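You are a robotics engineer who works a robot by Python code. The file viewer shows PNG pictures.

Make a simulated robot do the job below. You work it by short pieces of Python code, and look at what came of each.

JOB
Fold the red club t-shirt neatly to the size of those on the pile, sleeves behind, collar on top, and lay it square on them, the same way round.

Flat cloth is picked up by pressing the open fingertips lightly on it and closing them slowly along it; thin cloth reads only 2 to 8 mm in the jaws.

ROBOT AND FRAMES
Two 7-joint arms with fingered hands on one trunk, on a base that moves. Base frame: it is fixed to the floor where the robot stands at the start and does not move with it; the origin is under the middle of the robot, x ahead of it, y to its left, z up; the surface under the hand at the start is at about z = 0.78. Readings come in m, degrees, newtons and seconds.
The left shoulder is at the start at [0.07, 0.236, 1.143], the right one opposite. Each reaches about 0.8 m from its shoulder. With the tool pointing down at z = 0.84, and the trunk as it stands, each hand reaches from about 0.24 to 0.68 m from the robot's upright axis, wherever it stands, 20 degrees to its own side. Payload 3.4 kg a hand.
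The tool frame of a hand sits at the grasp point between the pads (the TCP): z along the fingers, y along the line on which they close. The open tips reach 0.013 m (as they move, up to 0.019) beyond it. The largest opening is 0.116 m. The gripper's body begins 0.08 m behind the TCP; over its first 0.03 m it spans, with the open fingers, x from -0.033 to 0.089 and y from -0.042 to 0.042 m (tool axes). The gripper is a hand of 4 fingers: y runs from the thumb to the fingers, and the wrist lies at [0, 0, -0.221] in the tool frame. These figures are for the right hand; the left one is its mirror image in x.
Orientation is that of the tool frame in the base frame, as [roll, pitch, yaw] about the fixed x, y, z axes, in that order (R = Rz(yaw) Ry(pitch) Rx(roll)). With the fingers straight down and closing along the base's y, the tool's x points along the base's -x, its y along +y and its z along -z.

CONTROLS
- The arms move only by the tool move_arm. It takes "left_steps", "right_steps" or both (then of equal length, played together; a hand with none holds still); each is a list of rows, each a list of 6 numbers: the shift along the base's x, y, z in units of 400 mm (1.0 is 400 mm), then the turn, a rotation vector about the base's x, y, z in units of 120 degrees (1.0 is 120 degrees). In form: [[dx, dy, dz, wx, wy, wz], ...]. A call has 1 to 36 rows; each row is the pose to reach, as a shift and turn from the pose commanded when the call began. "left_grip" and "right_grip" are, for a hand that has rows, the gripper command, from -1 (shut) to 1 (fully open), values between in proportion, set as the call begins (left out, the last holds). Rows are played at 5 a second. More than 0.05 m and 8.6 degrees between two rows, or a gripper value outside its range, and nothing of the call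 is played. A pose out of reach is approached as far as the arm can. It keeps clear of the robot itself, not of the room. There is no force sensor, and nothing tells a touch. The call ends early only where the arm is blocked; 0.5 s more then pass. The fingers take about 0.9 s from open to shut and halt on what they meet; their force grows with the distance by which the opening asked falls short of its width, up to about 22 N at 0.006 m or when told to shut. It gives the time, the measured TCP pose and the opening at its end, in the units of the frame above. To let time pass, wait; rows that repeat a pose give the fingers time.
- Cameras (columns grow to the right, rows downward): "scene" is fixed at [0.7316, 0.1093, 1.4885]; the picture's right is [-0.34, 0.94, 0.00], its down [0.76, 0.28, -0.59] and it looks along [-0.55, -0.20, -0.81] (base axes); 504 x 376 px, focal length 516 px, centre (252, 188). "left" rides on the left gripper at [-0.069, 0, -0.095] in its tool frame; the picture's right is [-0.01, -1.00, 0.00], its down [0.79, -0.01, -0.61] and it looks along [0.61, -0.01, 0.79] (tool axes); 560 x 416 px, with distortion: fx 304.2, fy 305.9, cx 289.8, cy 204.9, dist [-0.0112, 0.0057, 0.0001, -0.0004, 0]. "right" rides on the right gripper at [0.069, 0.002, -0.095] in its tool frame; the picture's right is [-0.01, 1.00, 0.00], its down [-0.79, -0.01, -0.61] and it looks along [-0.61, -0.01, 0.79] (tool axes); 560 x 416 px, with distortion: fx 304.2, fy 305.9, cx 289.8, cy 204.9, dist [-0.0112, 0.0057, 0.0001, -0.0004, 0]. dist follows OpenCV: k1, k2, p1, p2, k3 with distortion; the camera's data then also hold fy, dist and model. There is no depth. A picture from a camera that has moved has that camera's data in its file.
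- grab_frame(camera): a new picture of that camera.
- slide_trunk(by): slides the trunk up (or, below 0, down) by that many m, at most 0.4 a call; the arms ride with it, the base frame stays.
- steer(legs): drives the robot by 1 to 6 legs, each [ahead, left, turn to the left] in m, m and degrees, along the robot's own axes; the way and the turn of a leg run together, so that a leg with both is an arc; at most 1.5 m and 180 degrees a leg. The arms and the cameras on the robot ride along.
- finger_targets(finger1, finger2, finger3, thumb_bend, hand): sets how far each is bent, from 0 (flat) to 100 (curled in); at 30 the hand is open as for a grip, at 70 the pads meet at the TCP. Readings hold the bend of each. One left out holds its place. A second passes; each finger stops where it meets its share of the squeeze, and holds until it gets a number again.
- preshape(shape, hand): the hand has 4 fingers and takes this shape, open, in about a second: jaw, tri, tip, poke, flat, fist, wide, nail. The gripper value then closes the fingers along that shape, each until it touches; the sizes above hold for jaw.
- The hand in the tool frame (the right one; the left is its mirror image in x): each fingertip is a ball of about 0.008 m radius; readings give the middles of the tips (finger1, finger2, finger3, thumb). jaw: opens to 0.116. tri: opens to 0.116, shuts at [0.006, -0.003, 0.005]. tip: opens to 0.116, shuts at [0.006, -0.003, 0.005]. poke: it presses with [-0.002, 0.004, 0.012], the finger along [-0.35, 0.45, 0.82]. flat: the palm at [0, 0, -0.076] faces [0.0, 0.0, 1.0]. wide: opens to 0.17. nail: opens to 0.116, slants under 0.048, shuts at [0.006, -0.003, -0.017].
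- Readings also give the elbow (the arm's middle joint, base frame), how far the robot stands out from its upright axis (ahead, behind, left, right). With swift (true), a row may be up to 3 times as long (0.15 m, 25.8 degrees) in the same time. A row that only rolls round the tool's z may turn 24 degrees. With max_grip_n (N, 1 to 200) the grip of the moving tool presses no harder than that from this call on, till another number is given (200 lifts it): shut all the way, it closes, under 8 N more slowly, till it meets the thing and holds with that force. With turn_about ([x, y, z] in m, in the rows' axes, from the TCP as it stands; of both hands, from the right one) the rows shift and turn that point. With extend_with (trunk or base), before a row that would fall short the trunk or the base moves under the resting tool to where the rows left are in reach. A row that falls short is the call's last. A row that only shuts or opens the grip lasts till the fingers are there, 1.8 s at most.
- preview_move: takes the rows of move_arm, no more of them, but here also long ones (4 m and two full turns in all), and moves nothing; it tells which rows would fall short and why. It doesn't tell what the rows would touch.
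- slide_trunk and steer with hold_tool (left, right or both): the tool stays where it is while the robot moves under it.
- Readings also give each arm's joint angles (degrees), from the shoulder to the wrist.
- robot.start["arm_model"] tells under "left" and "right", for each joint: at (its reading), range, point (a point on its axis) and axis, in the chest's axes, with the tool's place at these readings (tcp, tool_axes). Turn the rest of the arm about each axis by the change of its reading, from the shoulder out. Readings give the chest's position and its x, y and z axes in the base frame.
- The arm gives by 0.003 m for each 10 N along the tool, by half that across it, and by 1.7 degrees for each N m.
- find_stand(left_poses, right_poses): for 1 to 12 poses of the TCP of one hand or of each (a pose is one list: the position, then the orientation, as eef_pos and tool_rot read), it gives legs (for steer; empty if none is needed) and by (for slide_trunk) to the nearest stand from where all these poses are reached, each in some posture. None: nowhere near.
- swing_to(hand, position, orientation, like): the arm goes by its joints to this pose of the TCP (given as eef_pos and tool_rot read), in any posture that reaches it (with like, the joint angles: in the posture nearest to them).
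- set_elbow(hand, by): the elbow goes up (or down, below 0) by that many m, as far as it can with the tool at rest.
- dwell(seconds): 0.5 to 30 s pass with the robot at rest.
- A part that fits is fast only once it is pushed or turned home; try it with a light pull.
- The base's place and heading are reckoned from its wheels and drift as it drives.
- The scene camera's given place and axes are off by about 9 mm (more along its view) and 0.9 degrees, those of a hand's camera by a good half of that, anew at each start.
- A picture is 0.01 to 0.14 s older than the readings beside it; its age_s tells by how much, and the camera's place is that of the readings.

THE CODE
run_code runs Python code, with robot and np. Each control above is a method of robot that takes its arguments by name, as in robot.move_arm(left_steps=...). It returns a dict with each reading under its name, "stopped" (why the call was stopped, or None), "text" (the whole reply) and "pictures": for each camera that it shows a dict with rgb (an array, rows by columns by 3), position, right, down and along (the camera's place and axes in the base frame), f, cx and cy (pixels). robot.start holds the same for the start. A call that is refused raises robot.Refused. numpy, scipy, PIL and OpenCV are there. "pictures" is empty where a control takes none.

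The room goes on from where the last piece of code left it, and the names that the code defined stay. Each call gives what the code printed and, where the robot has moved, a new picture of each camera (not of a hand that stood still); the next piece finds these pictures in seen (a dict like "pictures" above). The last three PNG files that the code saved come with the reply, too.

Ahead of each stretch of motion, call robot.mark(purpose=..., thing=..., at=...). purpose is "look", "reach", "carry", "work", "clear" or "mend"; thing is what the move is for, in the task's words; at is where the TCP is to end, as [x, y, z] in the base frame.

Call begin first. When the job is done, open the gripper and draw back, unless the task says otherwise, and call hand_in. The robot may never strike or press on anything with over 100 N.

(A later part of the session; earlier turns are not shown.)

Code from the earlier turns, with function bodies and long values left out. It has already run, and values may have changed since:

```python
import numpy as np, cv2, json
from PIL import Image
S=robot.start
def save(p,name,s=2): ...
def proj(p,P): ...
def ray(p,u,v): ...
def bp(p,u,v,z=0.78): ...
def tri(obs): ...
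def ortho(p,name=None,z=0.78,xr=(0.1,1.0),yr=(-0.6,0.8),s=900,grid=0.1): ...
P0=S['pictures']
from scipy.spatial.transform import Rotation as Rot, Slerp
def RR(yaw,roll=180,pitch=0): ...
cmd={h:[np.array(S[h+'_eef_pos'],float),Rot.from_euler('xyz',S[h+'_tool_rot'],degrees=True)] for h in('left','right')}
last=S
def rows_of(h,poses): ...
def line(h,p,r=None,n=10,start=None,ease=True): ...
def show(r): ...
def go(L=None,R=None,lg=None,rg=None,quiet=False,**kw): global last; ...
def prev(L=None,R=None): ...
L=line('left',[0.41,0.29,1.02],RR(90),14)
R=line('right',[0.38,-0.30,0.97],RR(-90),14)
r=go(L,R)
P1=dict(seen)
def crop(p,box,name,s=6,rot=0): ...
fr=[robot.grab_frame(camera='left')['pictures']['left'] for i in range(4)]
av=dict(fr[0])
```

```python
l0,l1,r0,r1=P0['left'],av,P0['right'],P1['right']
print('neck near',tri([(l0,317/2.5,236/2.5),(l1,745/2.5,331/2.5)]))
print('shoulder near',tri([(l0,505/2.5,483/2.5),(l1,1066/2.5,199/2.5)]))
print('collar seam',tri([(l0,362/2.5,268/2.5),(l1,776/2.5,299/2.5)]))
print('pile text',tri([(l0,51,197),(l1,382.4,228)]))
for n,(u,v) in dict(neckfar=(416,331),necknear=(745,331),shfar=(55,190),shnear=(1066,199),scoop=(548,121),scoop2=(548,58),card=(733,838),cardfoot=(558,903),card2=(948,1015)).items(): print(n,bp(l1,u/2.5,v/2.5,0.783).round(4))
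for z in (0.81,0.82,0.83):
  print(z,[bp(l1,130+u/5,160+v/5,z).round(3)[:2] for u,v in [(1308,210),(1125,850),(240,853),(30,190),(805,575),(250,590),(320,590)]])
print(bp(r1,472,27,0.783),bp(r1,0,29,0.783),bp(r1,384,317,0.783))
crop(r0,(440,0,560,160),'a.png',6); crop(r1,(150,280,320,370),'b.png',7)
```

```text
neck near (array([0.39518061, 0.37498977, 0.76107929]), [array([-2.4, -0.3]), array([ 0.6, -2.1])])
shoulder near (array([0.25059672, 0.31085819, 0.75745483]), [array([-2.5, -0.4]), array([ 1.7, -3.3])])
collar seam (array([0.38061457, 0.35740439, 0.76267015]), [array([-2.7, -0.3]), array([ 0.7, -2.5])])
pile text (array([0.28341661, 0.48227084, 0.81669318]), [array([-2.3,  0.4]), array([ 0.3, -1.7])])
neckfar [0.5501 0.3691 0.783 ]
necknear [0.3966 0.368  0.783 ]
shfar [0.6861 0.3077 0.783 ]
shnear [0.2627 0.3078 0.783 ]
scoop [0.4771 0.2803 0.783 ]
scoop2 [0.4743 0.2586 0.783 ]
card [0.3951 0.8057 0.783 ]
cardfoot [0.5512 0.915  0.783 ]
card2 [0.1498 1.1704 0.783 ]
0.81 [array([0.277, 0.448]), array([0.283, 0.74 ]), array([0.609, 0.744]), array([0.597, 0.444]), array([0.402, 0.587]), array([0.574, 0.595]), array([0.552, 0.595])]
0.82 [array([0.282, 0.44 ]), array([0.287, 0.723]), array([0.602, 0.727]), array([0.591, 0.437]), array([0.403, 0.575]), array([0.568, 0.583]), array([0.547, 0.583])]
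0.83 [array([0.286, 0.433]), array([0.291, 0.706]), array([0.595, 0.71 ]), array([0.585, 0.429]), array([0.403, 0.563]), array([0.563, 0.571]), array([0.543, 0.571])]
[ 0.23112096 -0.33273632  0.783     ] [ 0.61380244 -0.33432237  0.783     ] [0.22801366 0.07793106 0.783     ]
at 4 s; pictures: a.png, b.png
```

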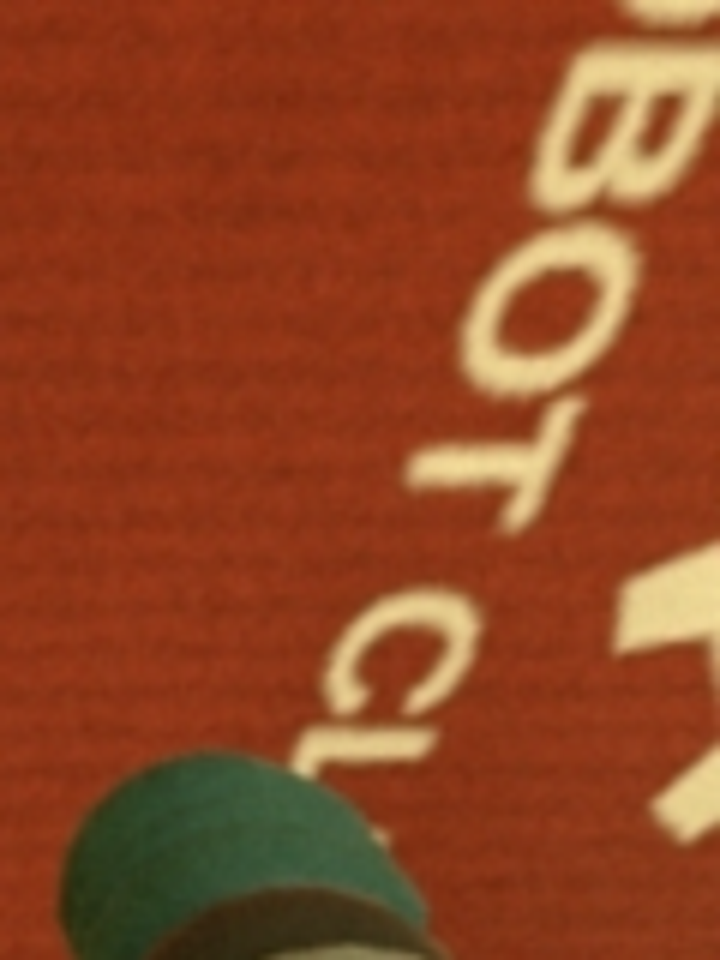

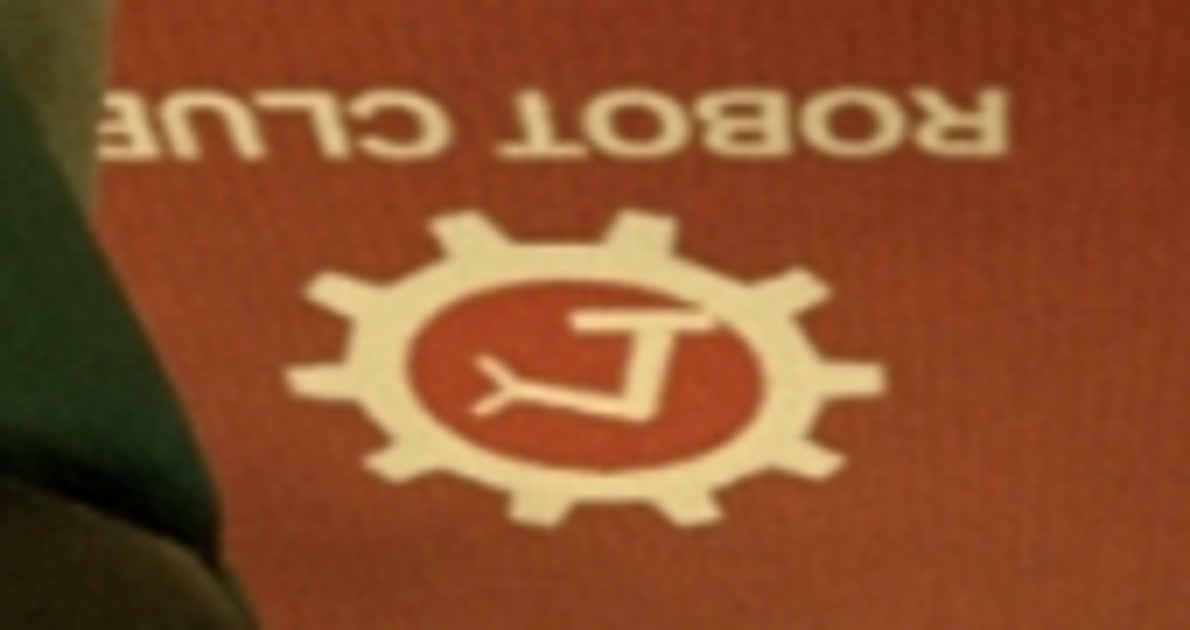

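```python
from scipy.optimize import least_squares
sc=P1['scene']
def adj(p,e):
    M=np.stack([p['right'],p['down'],p['along']],1)
    M2=M@Rot.from_rotvec(e[3:]).as_matrix()
    q=dict(p); q['position']=np.array(p['position'])+M@e[:3]; q['right'],q['down'],q['along']=M2.T
    return q
OBS={ 'hemN':[('scene',sc,124,150.8),('right',r1,472.3,27.3)],
'pit':[('scene',sc,343.2,216),('left',l0,361.2,216),('right',r1,384,317)],
'slv':[('scene',sc,340,191.2),('left',l0,368.8,240),('right',r1,415,314)],
'sh':[('scene',sc,479.5,279),('left',l0,202,193.2),('left',l1,426.4,79.6)],
'neck':[('left',l0,126.8,94.4),('left',l1,298,132.4)],
'seam':[('left',l0,144.8,107.2),('left',l1,310.4,119.6)],
'T':[('right',r0,507.5,78.8),('right',r1,225.3,292.9),('left',l0,476,17.6),('scene',sc,621/2.5,842/2.5)],
'R':[('left',l0,442.8,118.8),('right',r1,293.7,292.9),('scene',sc,272.4,275.6)],
'tooth':[('left',l0,350,92.4),('right',r1,276.7,334.1),('scene',sc,337.6,317.2)]}
CN=['scene','left','right']
def fit(OBS,zprior=0.02):
    names=list(OBS)
    x0=np.r_[np.zeros(18),0.783,np.concatenate([bp(*OBS[n][0][1:])[:2] for n in names])]
    def res(x):
        out=[]
        for i,c in enumerate(CN):
            s=1 if c=='scene' else 0.55
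            out+=list(x[6*i:6*i+3]/(0.007*s))+list(x[6*i+3:6*i+6]/np.radians(0.7*s))
        out.append((x[18]-0.783)/zprior)
        for j,n in enumerate(names):
            X=np.r_[x[19+2*j:21+2*j],x[18]]
            for c,p,u,v in OBS[n]:
                i=CN.index(c); uu,vv=proj(adj(p,x[6*i:6*i+6]),X); out+=[(uu-u)/0.7,(vv-v)/0.7]
        return np.array(out,float)
    s=least_squares(res,x0,x_scale=0.01); x=s.x; cov=np.linalg.inv(s.jac.T@s.jac)
    print('cost',s.cost,'z',x[18],'+-',cov[18,18]**.5)
    for i,c in enumerate(CN): print(c,(x[6*i:6*i+3]*1000).round(1),np.degrees(x[6*i+3:6*i+6]).round(2))
    for j,n in enumerate(names): print(n,x[19+2*j:21+2*j].round(4))
    return {c:x[6*i:6*i+6] for i,c in enumerate(CN)},x[18]
E,zc=fit(OBS)
A=lambda c,p:adj(p,E[c])
print('hem far',bp(A('right',r0),483/2.5,660/2.5,zc),'table far',bp(A('right',r0),430/2.5,782/2.5,zc-.003))
print('neck far',bp(A('left',l1),416/2.5,331/2.5,zc),bp(A('left',l1),55/2.5,190/2.5,zc),'tip',bp(A('left',l0),284,274.4,zc))
X,e=tri([(A('left',l0),51,197),(A('left',l1),382.4,228)]);print(X,e)
for z in (0.82,X[2]):
  print(z,[bp(A('left',l1),130+u/5,160+v/5,z).round(3)[:2] for u,v in [(1308,210),(1125,850),(240,853),(30,190),(805,575),(250,590),(320,590)]])
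```

```text
cost 17.07208544005838 z 0.7821081359709219 +- 0.002731310952685632
scene [ -1.5  -6.8 -11.7] [ 0.79 -0.44 -0.34]
left [-5.2 -2.3  0.9] [-0.01 -0.31  0.07]
right [-2.1 -2.7  0.3] [0.21 0.04 0.39]
hemN [ 0.2321 -0.3348]
pit [0.2312 0.0789]
slv [0.184  0.0619]
sh [0.2704 0.3061]
neck [0.4039 0.3668]
seam [0.3898 0.351 ]
T [0.4802 0.0053]
R [0.3782 0.0059]
tooth [0.4077 0.1182]
hem far [ 0.72342201 -0.33576031  0.78210814] table far [ 0.84411731 -0.39675484  0.77910814]
neck far [0.55684238 0.36705523 0.78210814] [0.6926372  0.30530918 0.78210814] tip [0.10131975 0.19315082 0.78210814]
[0.29741733 0.47104806 0.83052637] [array([ 0.7, -0. ]), array([-0.1,  0.5])]
0.82 [array([0.29 , 0.438]), array([0.296, 0.719]), array([0.61 , 0.722]), array([0.597, 0.434]), array([0.41 , 0.572]), array([0.575, 0.58 ]), array([0.555, 0.579])]
0.8305263708205739 [array([0.294, 0.43 ]), array([0.3  , 0.701]), array([0.603, 0.704]), array([0.59 , 0.426]), array([0.411, 0.559]), array([0.57 , 0.567]), array([0.55 , 0.567])]
at 4 s; pictures: none, as the robot has not moved
```

```python
def pv(ptsL,ptsR,yl=90,yr=-90):
    L=[(np.array(p),RR(yl)) for p in ptsL];R=[(np.array(p),RR(yr)) for p in ptsR]
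    return prev(L,R)
xs=[(0.34,0.795),(0.40,0.95),(0.52,1.07),(0.27,0.80),(0.27,0.86),(0.55,0.86),(0.55,0.795),(0.47,0.98),(0.30,1.06),(0.56,0.80),(0.62,0.795)]
pv([(x,0.295,z) for x,z in xs],[(x,-0.30,z) for x,z in xs])
```

```text
left hand would fall short: row 5 (row 5: joint 4 at its end (1 is at the shoulder); short by 0.049 m and 0.0 degrees; another posture of the arm reaches the last pose; with extend_with the robot looks for a place from which the rows are in reach)
right hand would fall short: row 5 (row 5: joint 4 at its end (1 is at the shoulder); short by 0.047 m and 0.0 degrees; another posture of the arm reaches the last pose; with extend_with the robot looks for a place from which the rows are in reach)
left fingertips at the last pose, as now bent (base frame): [[0.685, 0.276, 0.79], [0.685, 0.314, 0.79], [0.553, 0.314, 0.79], [0.553, 0.276, 0.79]]
right fingertips at the last pose, as now bent (base frame): [[0.553, -0.319, 0.79], [0.553, -0.281, 0.79], [0.685, -0.281, 0.791], [0.685, -0.319, 0.791]]
at 4 s; pictures: scene
```

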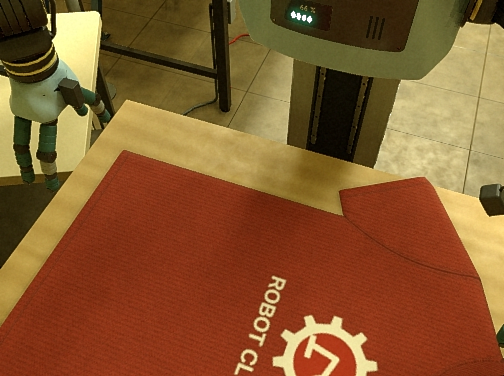

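```python
AM=S['arm_model']
def fk(h,q):
    m=AM[h]; T=np.eye(4); pts=[]
    for i in range(7):
        ax=np.array(m['axis'][i],float); ax/=np.linalg.norm(ax); p=np.array(m['point'][i])
        pts.append(T[:3,:3]@p+T[:3,3])
        R=Rot.from_rotvec(ax*np.radians(q[i]-m['at'][i])).as_matrix()
        G=np.eye(4);G[:3,:3]=R;G[:3,3]=p-R@p; T=T@G
    return T[:3,:3]@np.array(m['tcp'])+T[:3,3],T[:3,:3]@np.array(m['tool_axes']).T,pts
for e in (2,10,20,40,90,130,140,144):
    q=list(AM['left']['at']);q[3]=e;_,_,pts=fk('left',q);print(e,np.linalg.norm(pts[5]-pts[1]).round(3))
xs=[(0.34,0.795),(0.40,0.95),(0.52,1.07),(0.32,0.80),(0.35,0.86),(0.59,0.86),(0.59,0.795),(0.52,0.98),(0.34,1.06),(0.60,0.80),(0.62,0.795)]
_=pv([(x,0.295,z) for x,z in xs],[(x,-0.30,z) for x,z in xs])
```

```text
2 0.578
10 0.58
20 0.578
40 0.562
90 0.449
130 0.297
140 0.253
144 0.234
every row is in reach
left fingertips at the last pose, as now bent (base frame): [[0.685, 0.276, 0.79], [0.685, 0.314, 0.79], [0.553, 0.314, 0.79], [0.553, 0.276, 0.79]]
right fingertips at the last pose, as now bent (base frame): [[0.553, -0.319, 0.79], [0.553, -0.281, 0.79], [0.685, -0.281, 0.791], [0.685, -0.319, 0.791]]
at 4 s; pictures: scene
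```

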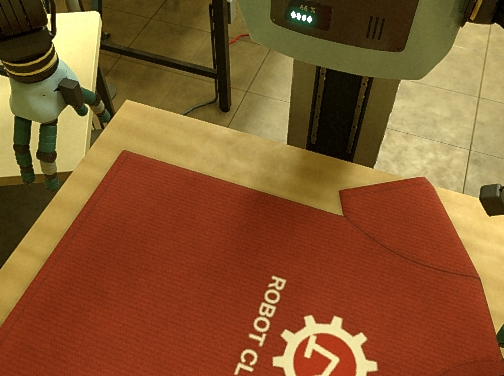

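```python
def gv(w): return float(2*w/0.116-1)
robot.mark(purpose='reach',thing='red club t-shirt, near fold line at shoulder and hem',at=[0.34,0.295,0.815])
r=go(line('left',[0.34,0.295,0.815],n=9),line('right',[0.34,-0.30,0.815],n=9),gv(0.05),gv(0.05))
print(r['left_fingertips'],r['right_fingertips'],r['left_bend'])
```

```text
t 6.5 stopped None
left [0.3385, 0.2949, 0.8154] [-179.8, 0.1, 90.0] w 0.0495 j [65.6, 82.3, -87.0, 130.7, -106.4, 76.2, -129.7] elb [0.13, 0.503, 1.118]
right [0.3387, -0.2998, 0.8158] [-179.9, 0.3, -90.0] w 0.05 j [53.9, 83.2, -74.9, 130.7, -106.9, 76.7, 48.9] elb [0.123, -0.504, 1.114]
base [-0.0028, -0.0011, -0.2] chest [0.0019, -0.0, 1.1432]
[[-0.0193, 0.0333, 0.0053], [0.0188, 0.0335, 0.0044], [0.0192, -0.0326, 0.0047], [-0.0191, -0.0321, 0.0052]] [[0.0188, 0.0325, 0.0032], [-0.019, 0.0335, 0.0036], [-0.0189, -0.0327, 0.0037], [0.0185, -0.0329, 0.0045]] [53.0, 53.0, 53.0, 53.0]
at 6 s; pictures: scene, right, left
```

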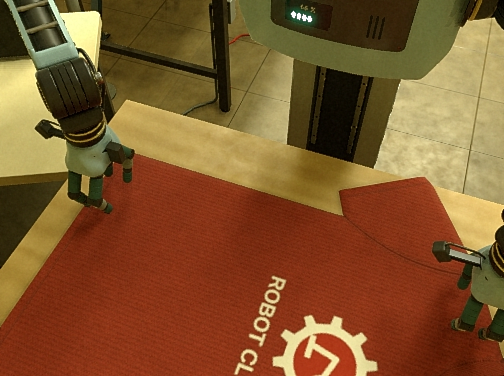

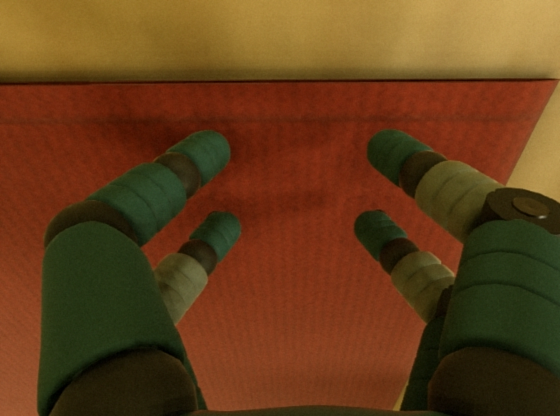

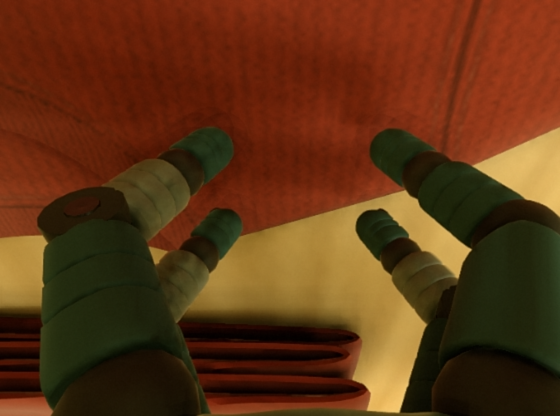

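```python
P2=dict(seen); l2,r2=P2['left'],P2['right']
save(l2,'a.png',2.5); crop(r2,(460,40,560,160),'b.png',6)
print(bp(A('right',r2),558.5,80,zc), proj(A('left',l2),[0.4039,0.3668,zc]),proj(A('left',l2),[0.2704,0.3061,zc]))
```

```text
[ 0.23210032 -0.33655596  0.78210814] (array(191.34874067), np.float64(264.481440247966)) (array(437.19882756), np.float64(181.8732978055072))
at 6 s; pictures: a.png, b.png
```

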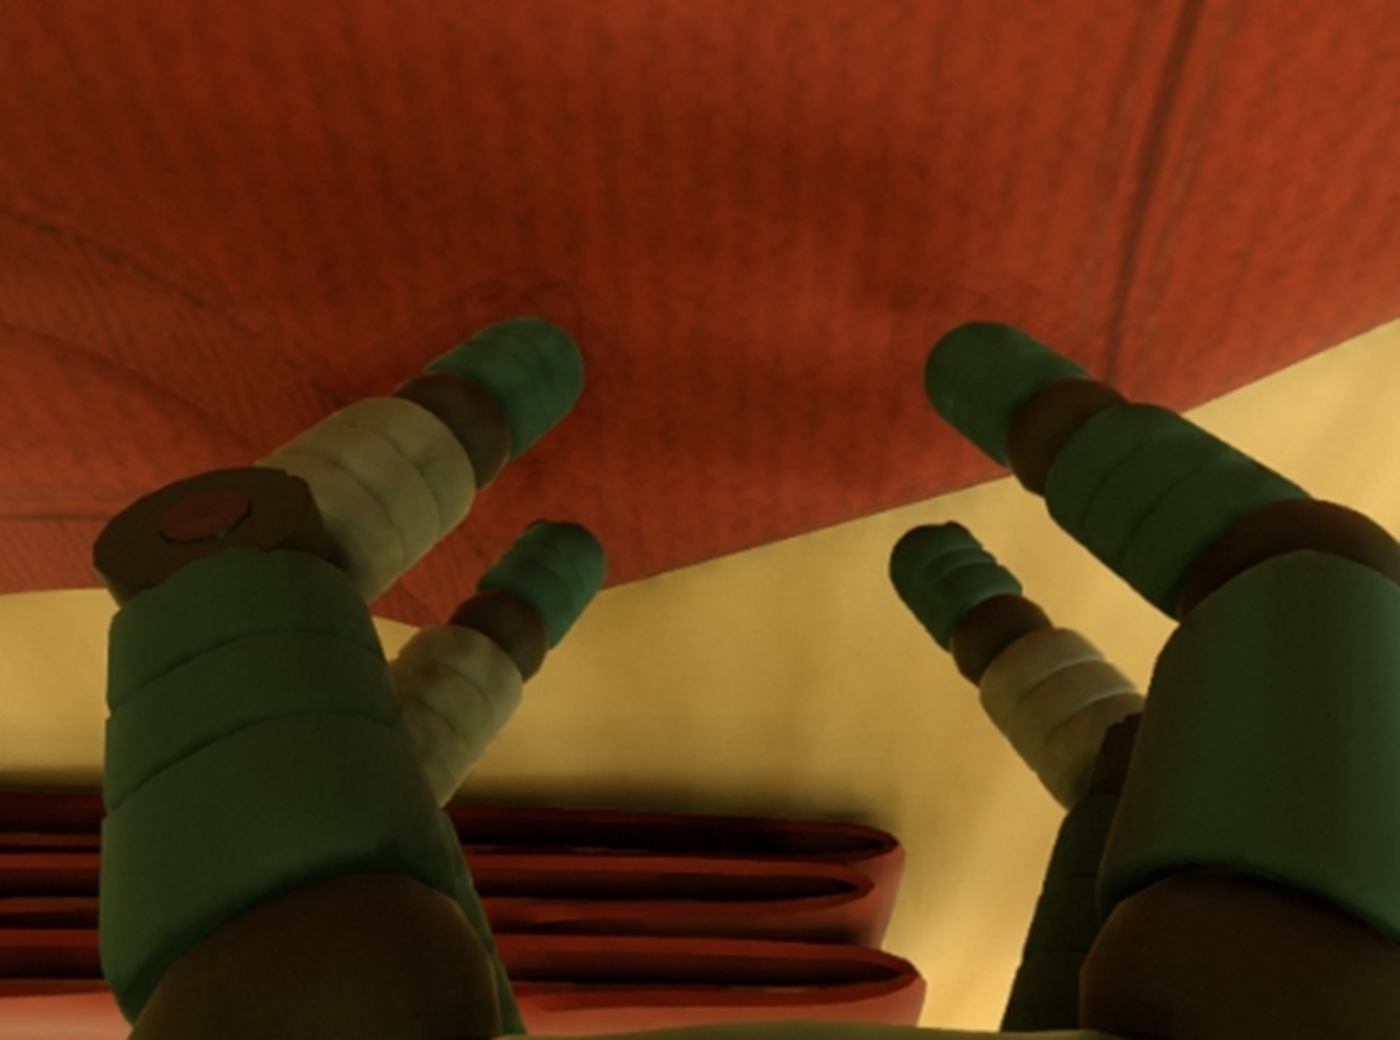

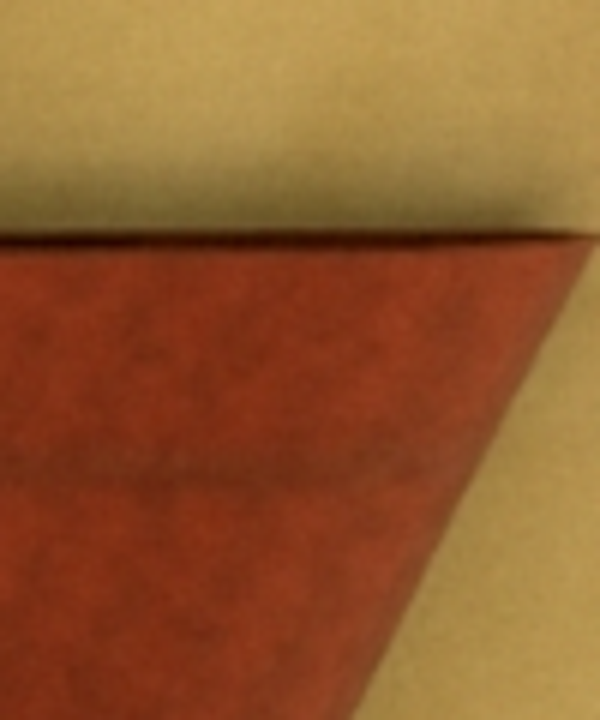

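```python
robot.mark(purpose='reach',thing='red club t-shirt, near fold line at shoulder and hem',at=[0.34,0.295,0.792])
r=go(line('left',[0.341,0.295,0.792],n=4),line('right',[0.341,-0.30,0.7915],n=4))
print(r['left_fingertips'],r['right_fingertips'],r['left_bend'],r['right_bend'])
```

```text
t 7.8 stopped None
left [0.339, 0.2948, 0.795] [179.9, 0.1, 90.0] w 0.0498 j [67.5, 80.7, -93.0, 128.7, -109.2, 72.8, -129.0] elb [0.136, 0.501, 1.115]
right [0.3392, -0.2998, 0.7947] [-179.8, 0.3, -90.0] w 0.0505 j [51.6, 81.4, -76.5, 128.5, -110.0, 74.2, 49.1] elb [0.128, -0.502, 1.107]
base [-0.0028, -0.0011, -0.2] chest [0.0006, 0.0001, 1.1437]
[[-0.0193, 0.0333, 0.0053], [0.0186, 0.0327, 0.0038], [0.0192, -0.0326, 0.0047], [-0.0195, -0.0333, 0.0038]] [[0.0188, 0.0325, 0.0032], [-0.019, 0.0335, 0.0036], [-0.0189, -0.0327, 0.0037], [0.0185, -0.0329, 0.0045]] [53.0, 53.0, 53.0, 53.0] [53.0, 53.0, 53.0, 52.0]
at 8 s; pictures: scene, right, left
```

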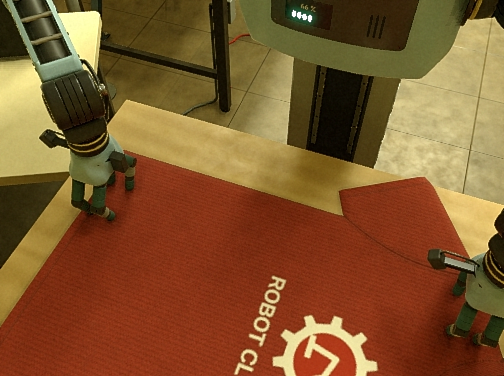

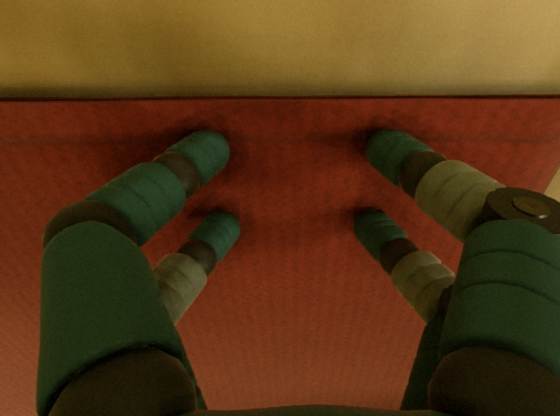

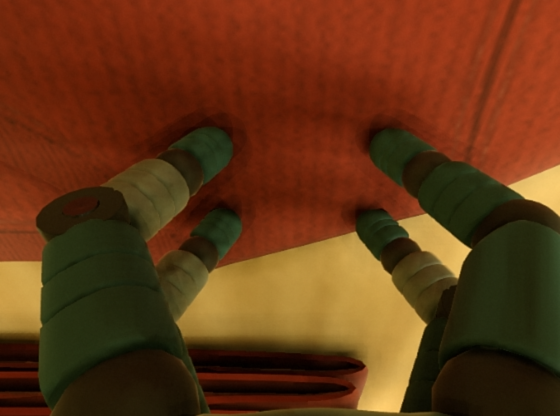

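```python
def hold(h,n=1): return [(cmd[h][0].copy(),cmd[h][1])]*n
robot.mark(purpose='work',thing='red club t-shirt, pinch the near fold line',at=[0.34,0.295,0.793])
r=go(line('left',[0.341,0.295,0.793],n=2)+[(np.array([0.341,0.295,0.793]),RR(90))]*5,line('right',[0.341,-0.30,0.7925],n=2)+[(np.array([0.341,-0.30,0.7925]),RR(-90))]*5,-1,-1,max_grip_n=7)
print(r['left_fingertips'],r['right_fingertips'],r['left_bend'],r['right_bend'])
```

```text
t 9.9 stopped None
left [0.3388, 0.2946, 0.7958] [-179.9, 0.2, 90.0] w 0.0083 j [67.6, 80.7, -92.9, 128.7, -108.8, 73.0, -129.2] elb [0.136, 0.501, 1.115]
right [0.3393, -0.2999, 0.7957] [-179.7, 0.3, -89.9] w 0.006 j [51.7, 81.6, -76.4, 128.6, -109.8, 74.2, 49.0] elb [0.127, -0.503, 1.107]
base [-0.0028, -0.0011, -0.2] chest [0.0005, -0.0, 1.1435]
[[-0.0196, 0.0219, 0.0052], [0.0187, 0.0189, 0.0049], [0.0195, -0.009, 0.0051], [-0.0187, -0.0083, 0.0051]] [[0.0188, 0.0144, 0.0046], [-0.0195, 0.0122, 0.0051], [-0.0188, -0.0111, 0.005], [0.0191, -0.0102, 0.0048]] [60.0, 62.0, 70.0, 70.0] [66.0, 67.0, 67.0, 69.0]
at 10 s; pictures: scene, right, left
```

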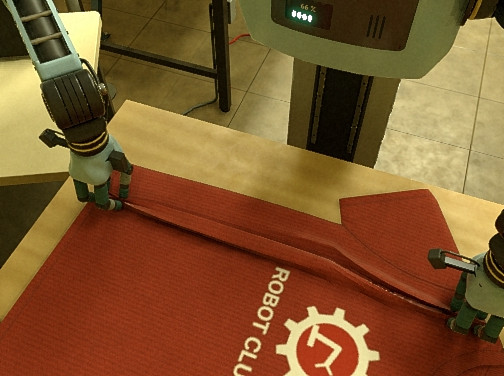

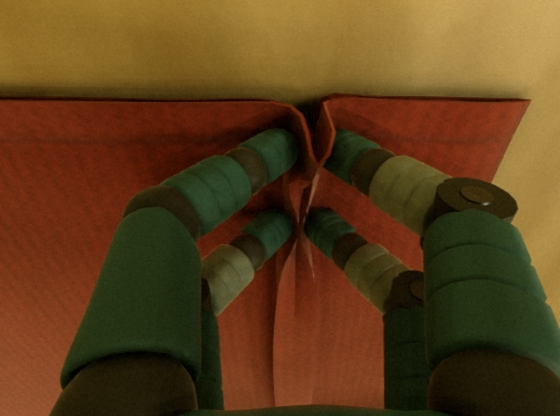

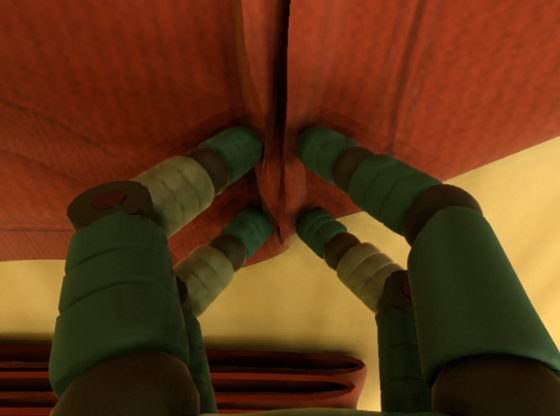

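```python
from scipy.interpolate import PchipInterpolator
def curve(pts,n,ease=0.4):
    pts=np.array(pts,float); s=np.r_[0,np.cumsum(np.linalg.norm(np.diff(pts,axis=0),axis=1))]; s/=s[-1]
    f=PchipInterpolator(s,pts); t=np.arange(1,n+1)/n; t=(1-ease)*t+ease*(3*t*t-2*t**3)
    return f(t)
def both(xz,n,yl,yr,ease=0.4):
    c=curve([(cmd['left'][0][0],cmd['left'][0][2])]+list(xz),n,ease)
    return [(np.array([x,yl,z]),cmd['left'][1]) for x,z in c],[(np.array([x,yr,z]),cmd['right'][1]) for x,z in c]
robot.mark(purpose='work',thing='red club t-shirt, lift the near fold line',at=[0.385,0.296,0.87])
L,R=both([(0.343,0.803),(0.385,0.87)],7,0.296,-0.301)
r=go(hold('left',1)+L,hold('right',1)+R,-1,-1,max_grip_n=22)
print(r['left_fingertips'],r['right_fingertips'],r['left_bend'],r['right_bend'])
```

```text
t 13.1 stopped None
left [0.3835, 0.2959, 0.8705] [-179.8, 0.2, 90.0] w 0.0 j [75.4, 77.6, -84.1, 124.2, -97.1, 84.8, -133.2] elb [0.155, 0.497, 1.124]
right [0.3832, -0.3007, 0.8707] [-179.9, 0.4, -90.0] w 0.0 j [65.2, 78.2, -73.3, 124.3, -98.2, 86.1, 45.5] elb [0.148, -0.498, 1.115]
base [-0.0028, -0.0011, -0.2] chest [0.0023, -0.0001, 1.1425]
[[-0.0189, 0.0168, 0.004], [0.0191, 0.0161, 0.0034], [0.0183, -0.0011, 0.0043], [-0.0194, 0.0004, 0.0029]] [[0.019, 0.0129, 0.0039], [-0.0196, 0.0091, 0.0056], [-0.0186, -0.0083, 0.0045], [0.018, -0.0035, 0.0041]] [64.0, 65.0, 73.0, 70.0] [67.0, 69.0, 70.0, 70.0]
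at 13 s; pictures: scene, right, left
```

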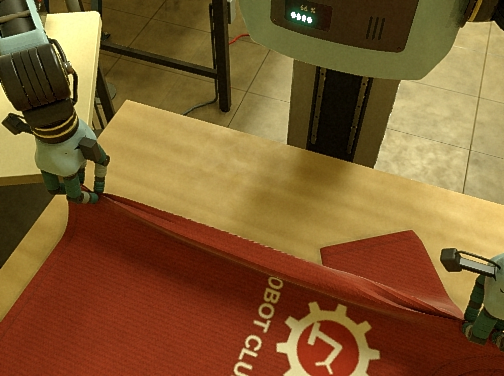

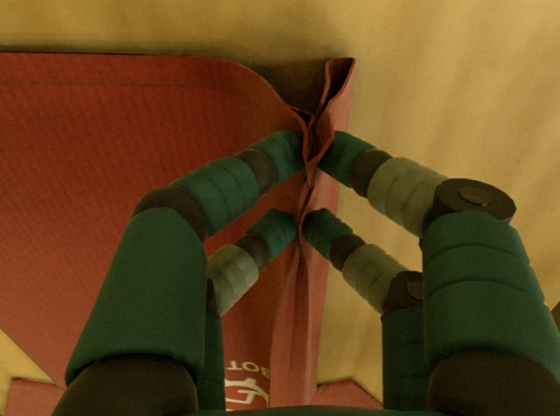

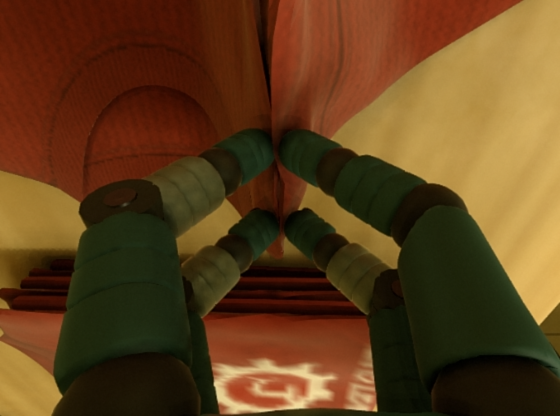

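```python
robot.mark(purpose='work',thing='red club t-shirt, lift the near fold line till the sleeve hangs free',at=[0.58,0.296,1.05])
L,R=both([(0.48,0.97),(0.58,1.05)],13,0.296,-0.301)
r=go(L,R)
```

```text
t 16.2 stopped None
left [0.5789, 0.2953, 1.0501] [-179.9, 0.1, 90.0] w 0.0 j [98.0, 38.8, -78.2, 62.1, -92.3, 107.6, -156.4] elb [0.298, 0.385, 1.182]
right [0.5787, -0.3012, 1.0506] [-180.0, 0.0, -90.0] w 0.0 j [96.6, 39.0, -75.3, 61.9, -94.5, 108.8, 22.8] elb [0.298, -0.386, 1.178]
base [-0.0028, -0.0011, -0.2] chest [0.0042, -0.0001, 1.1441]
at 16 s; pictures: scene, right, left
```

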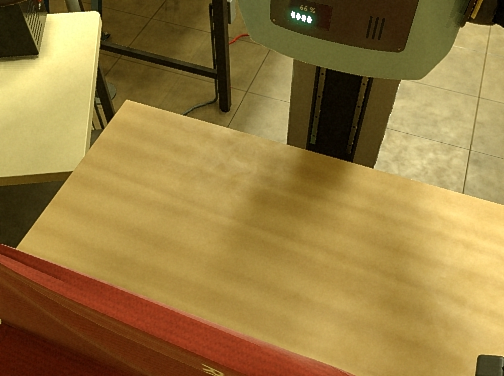

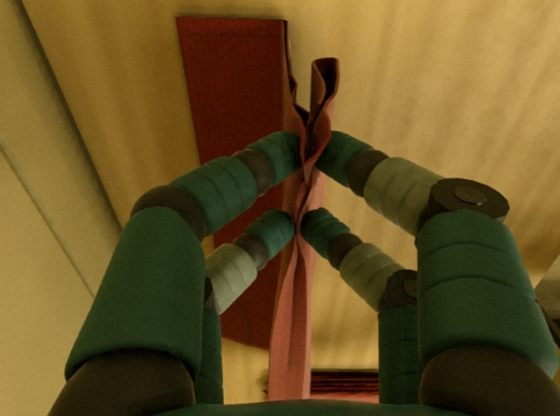

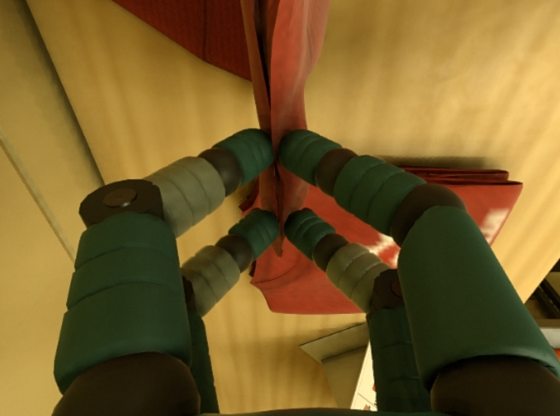

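```python
P3=dict(seen); l3,r3=P3['left'],P3['right']
save(l3,'a.png',2.5); save(r3,'b.png',2.5); ortho(A('left',l3),'c.png',z=0.83,xr=(0.1,0.9),yr=(0.1,1.1),s=1100)
print(bp(A('right',r3),176,17,zc),bp(A('right',r3),283,21,zc))
```

```text
[ 0.69367092 -0.34037701  0.78210814] [ 0.5847327  -0.33537849  0.78210814]
at 16 s; pictures: a.png, b.png, c.png
```

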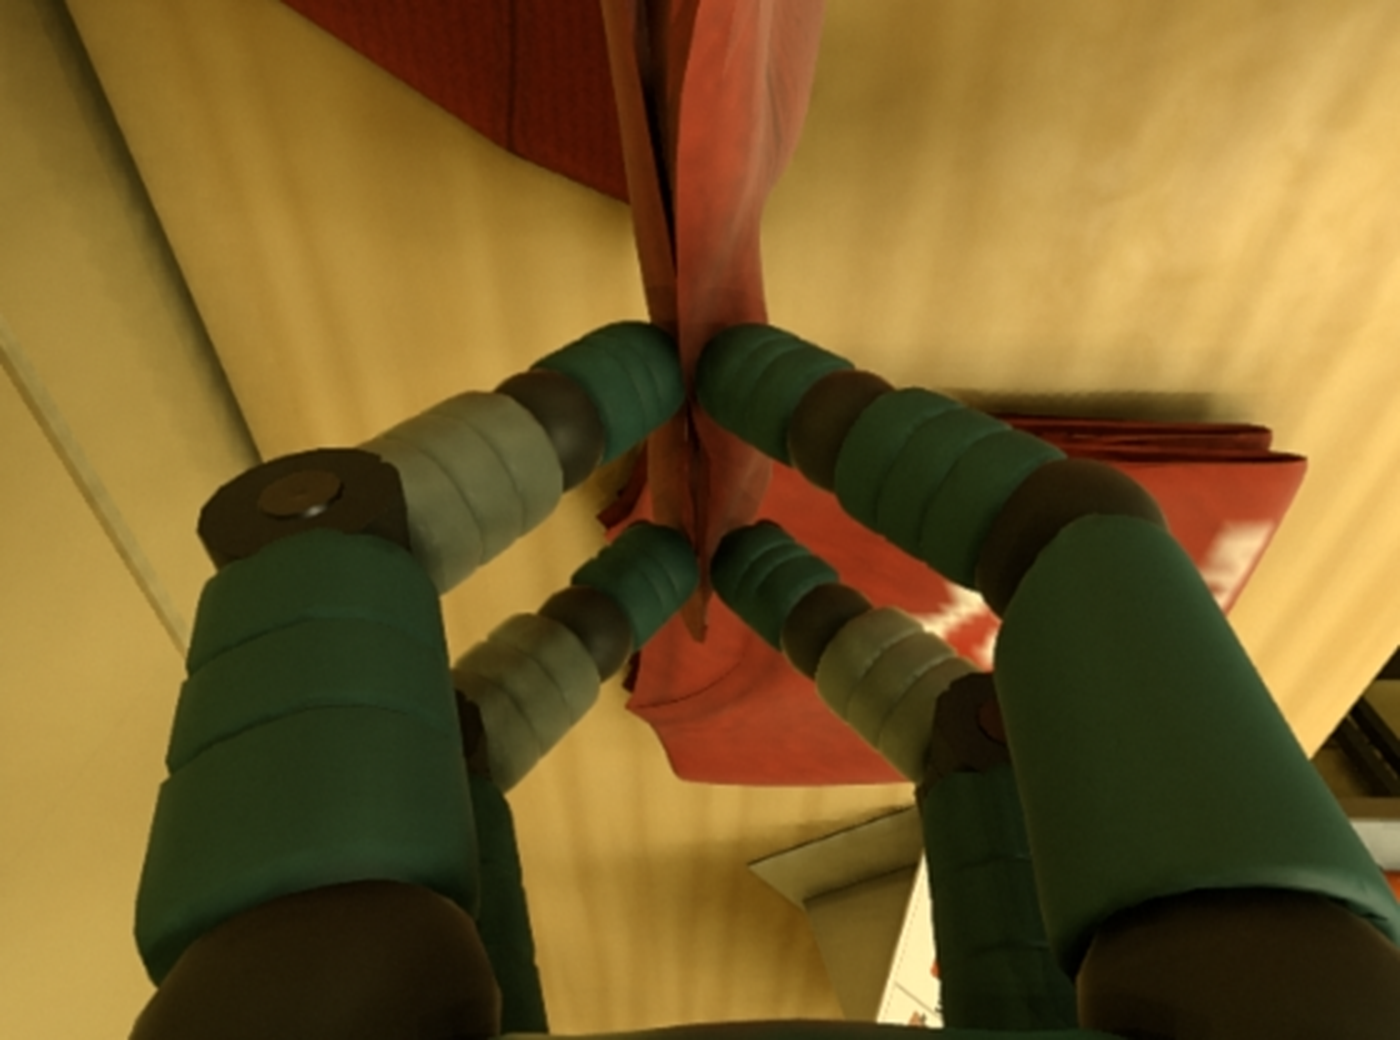

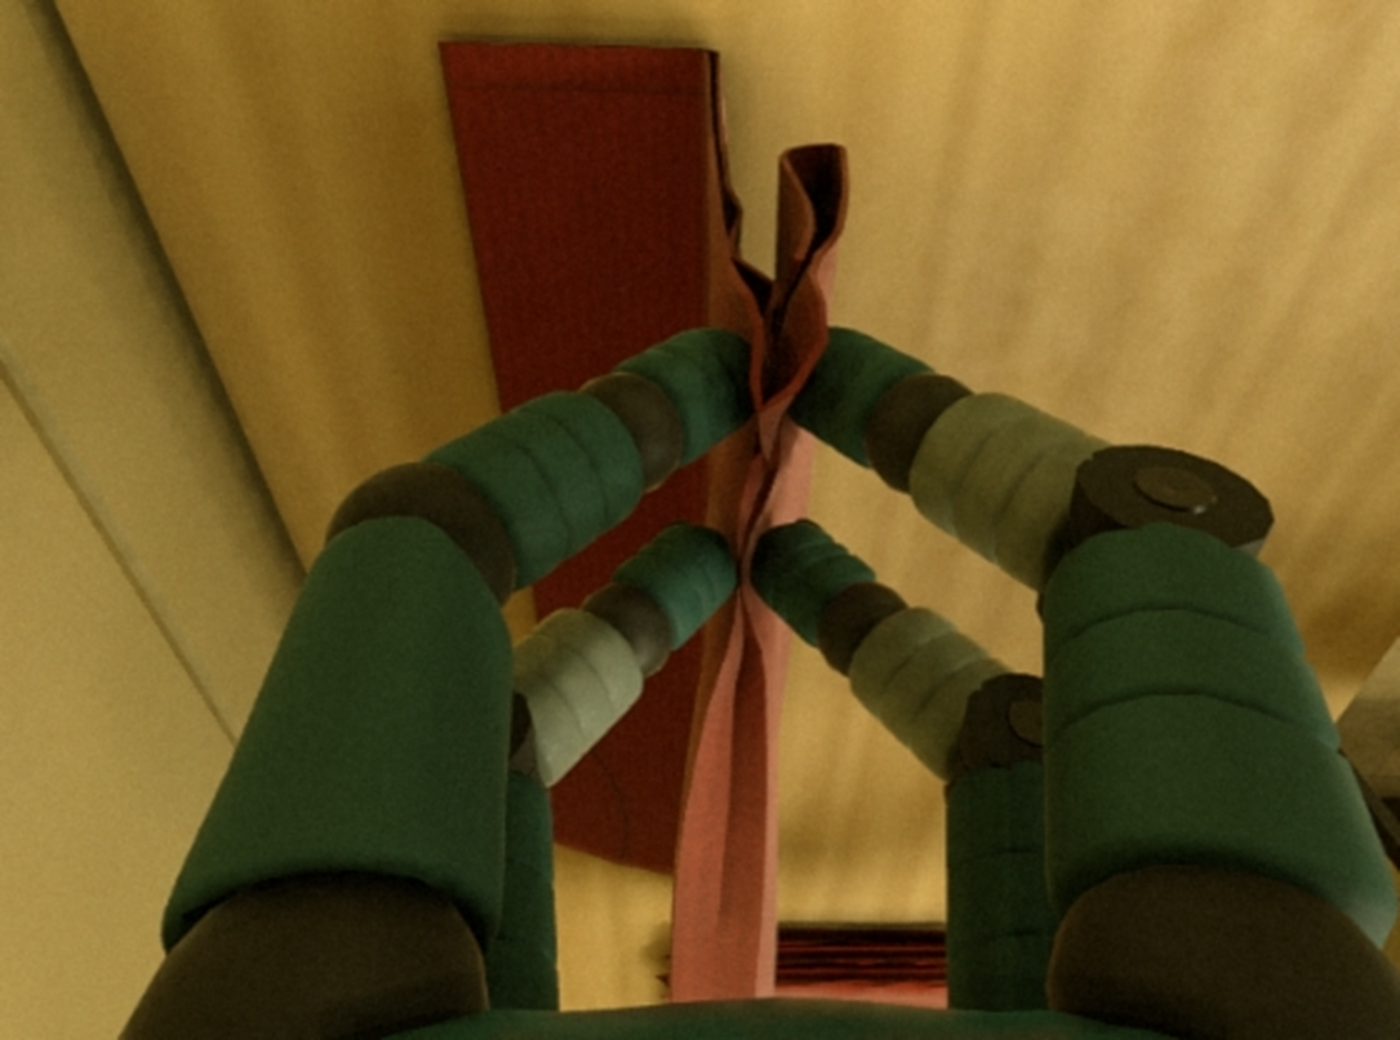

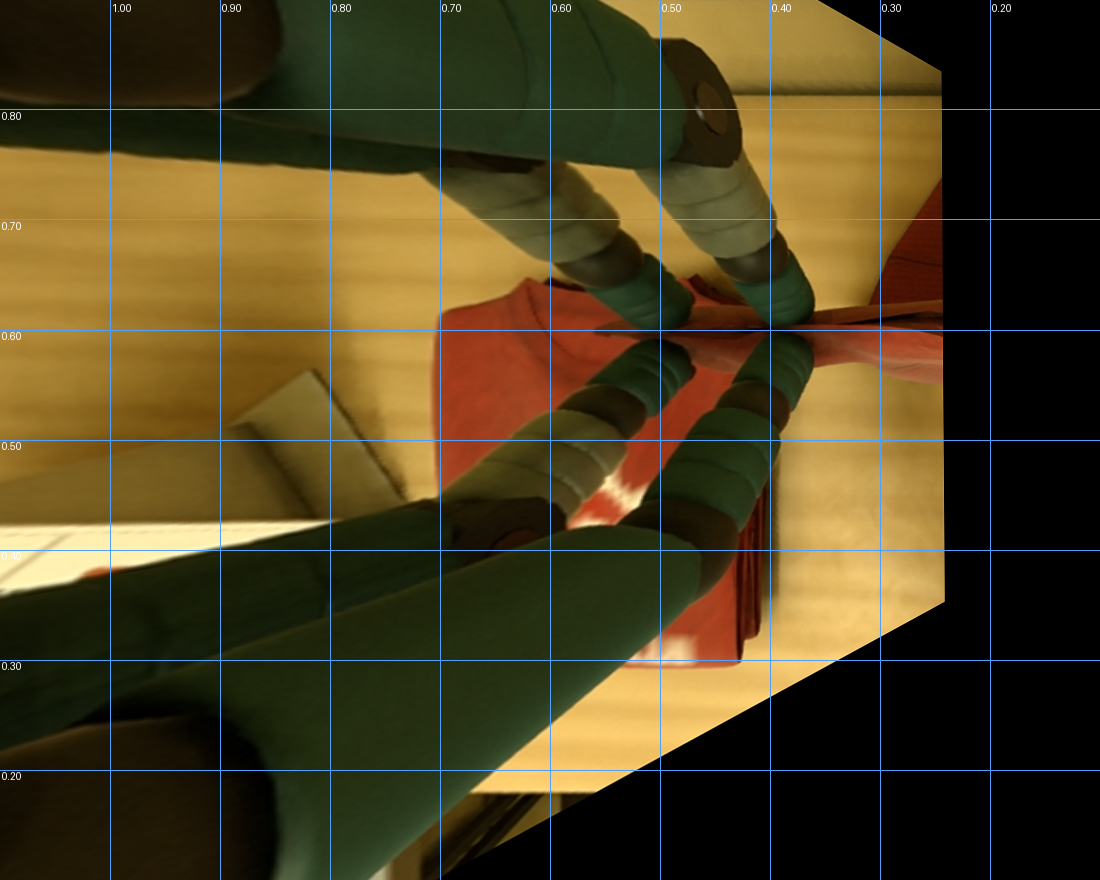

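```python
robot.mark(purpose='work',thing='red club t-shirt, lay the near side and sleeve under',at=[0.318,0.296,0.804])
L,R=both([(0.53,1.012),(0.42,0.905),(0.34,0.826),(0.318,0.804)],22,0.296,-0.301)
prev(L,R)
r=go(L,R)
```

```text
every row is in reach
left fingertips at the last pose, as now bent (base frame): [[0.334, 0.277, 0.8], [0.333, 0.315, 0.8], [0.316, 0.315, 0.8], [0.318, 0.277, 0.801]]
right fingertips at the last pose, as now bent (base frame): [[0.304, -0.32, 0.8], [0.308, -0.282, 0.8], [0.325, -0.282, 0.8], [0.321, -0.319, 0.8]]
t 22.0 stopped None
left [0.3168, 0.2958, 0.8047] [179.9, 0.1, 90.0] w 0.0 j [64.0, 85.3, -89.6, 134.3, -110.0, 73.4, -128.1] elb [0.116, 0.506, 1.122]
right [0.3167, -0.3006, 0.8053] [-179.9, 0.0, -90.0] w 0.0 j [60.7, 86.2, -86.2, 134.2, -109.9, 73.3, 50.9] elb [0.112, -0.507, 1.123]
base [-0.0028, -0.0011, -0.2] chest [0.0017, -0.0, 1.1442]
at 22 s; pictures: scene, right, left
```

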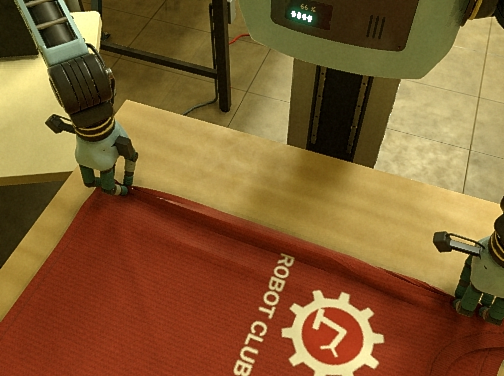

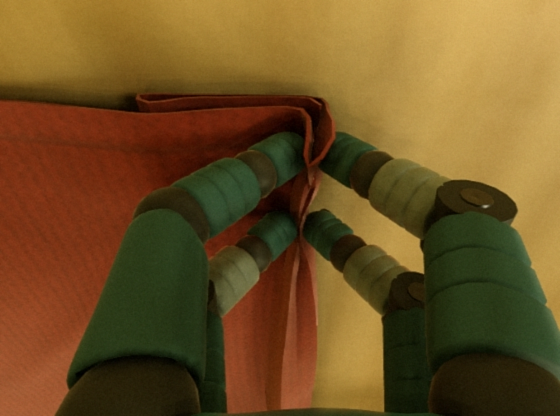

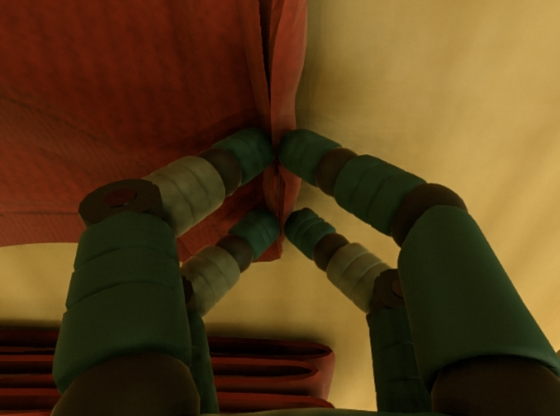

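```python
robot.mark(purpose='clear',thing='red club t-shirt, let go of the near fold',at=[0.33,0.296,0.85])
L,R=both([(0.318,0.808)],3,0.296,-0.301)
r=go(L,R,gv(0.05),gv(0.05),quiet=True)
robot.mark(purpose='reach',thing='red club t-shirt, far fold line at shoulder and hem',at=[0.52,0.296,0.93])
L,R=both([(0.325,0.84),(0.39,0.91),(0.52,0.93)],11,0.296,-0.301)
r=go(L,R)
```

```text
t 26.2 stopped None
left [0.5178, 0.2957, 0.931] [-179.9, 0.1, 90.0] w 0.0505 j [84.9, 55.1, -81.4, 90.1, -92.9, 94.4, -145.4] elb [0.249, 0.444, 1.132]
right [0.5184, -0.3007, 0.9311] [-180.0, 0.0, -90.0] w 0.0503 j [81.2, 55.1, -76.3, 89.8, -95.2, 96.3, 33.7] elb [0.248, -0.445, 1.122]
base [-0.0028, -0.0011, -0.2] chest [0.0033, -0.0, 1.1431]
at 26 s; pictures: scene, right, left
```

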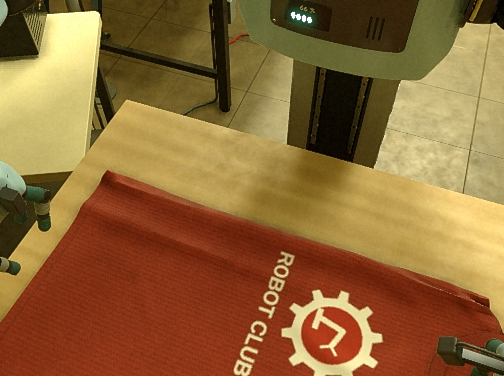

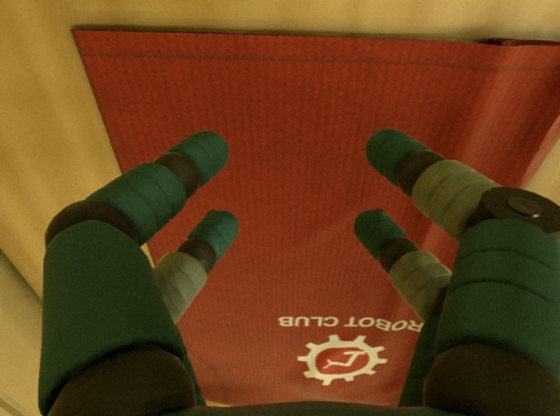

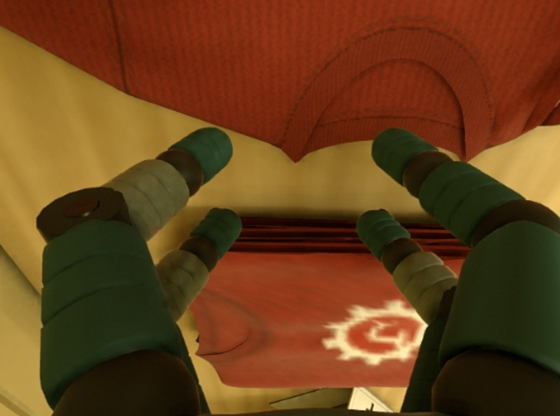

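```python
P4=dict(seen)
ortho(A('scene',P4['scene']),'a.png',z=0.787,xr=(0.15,0.7),yr=(-0.42,0.42),s=1600,grid=0.05)
ortho(A('right',P4['right']),'b.png',z=0.783,xr=(0.25,0.85),yr=(-0.42,0.42),s=1600,grid=0.05)
ortho(A('left',P4['left']),'c.png',z=0.783,xr=(0.25,0.85),yr=(0.15,0.6),s=1600,grid=0.05)
```

```text
at 26 s; pictures: a.png, b.png, c.png
```

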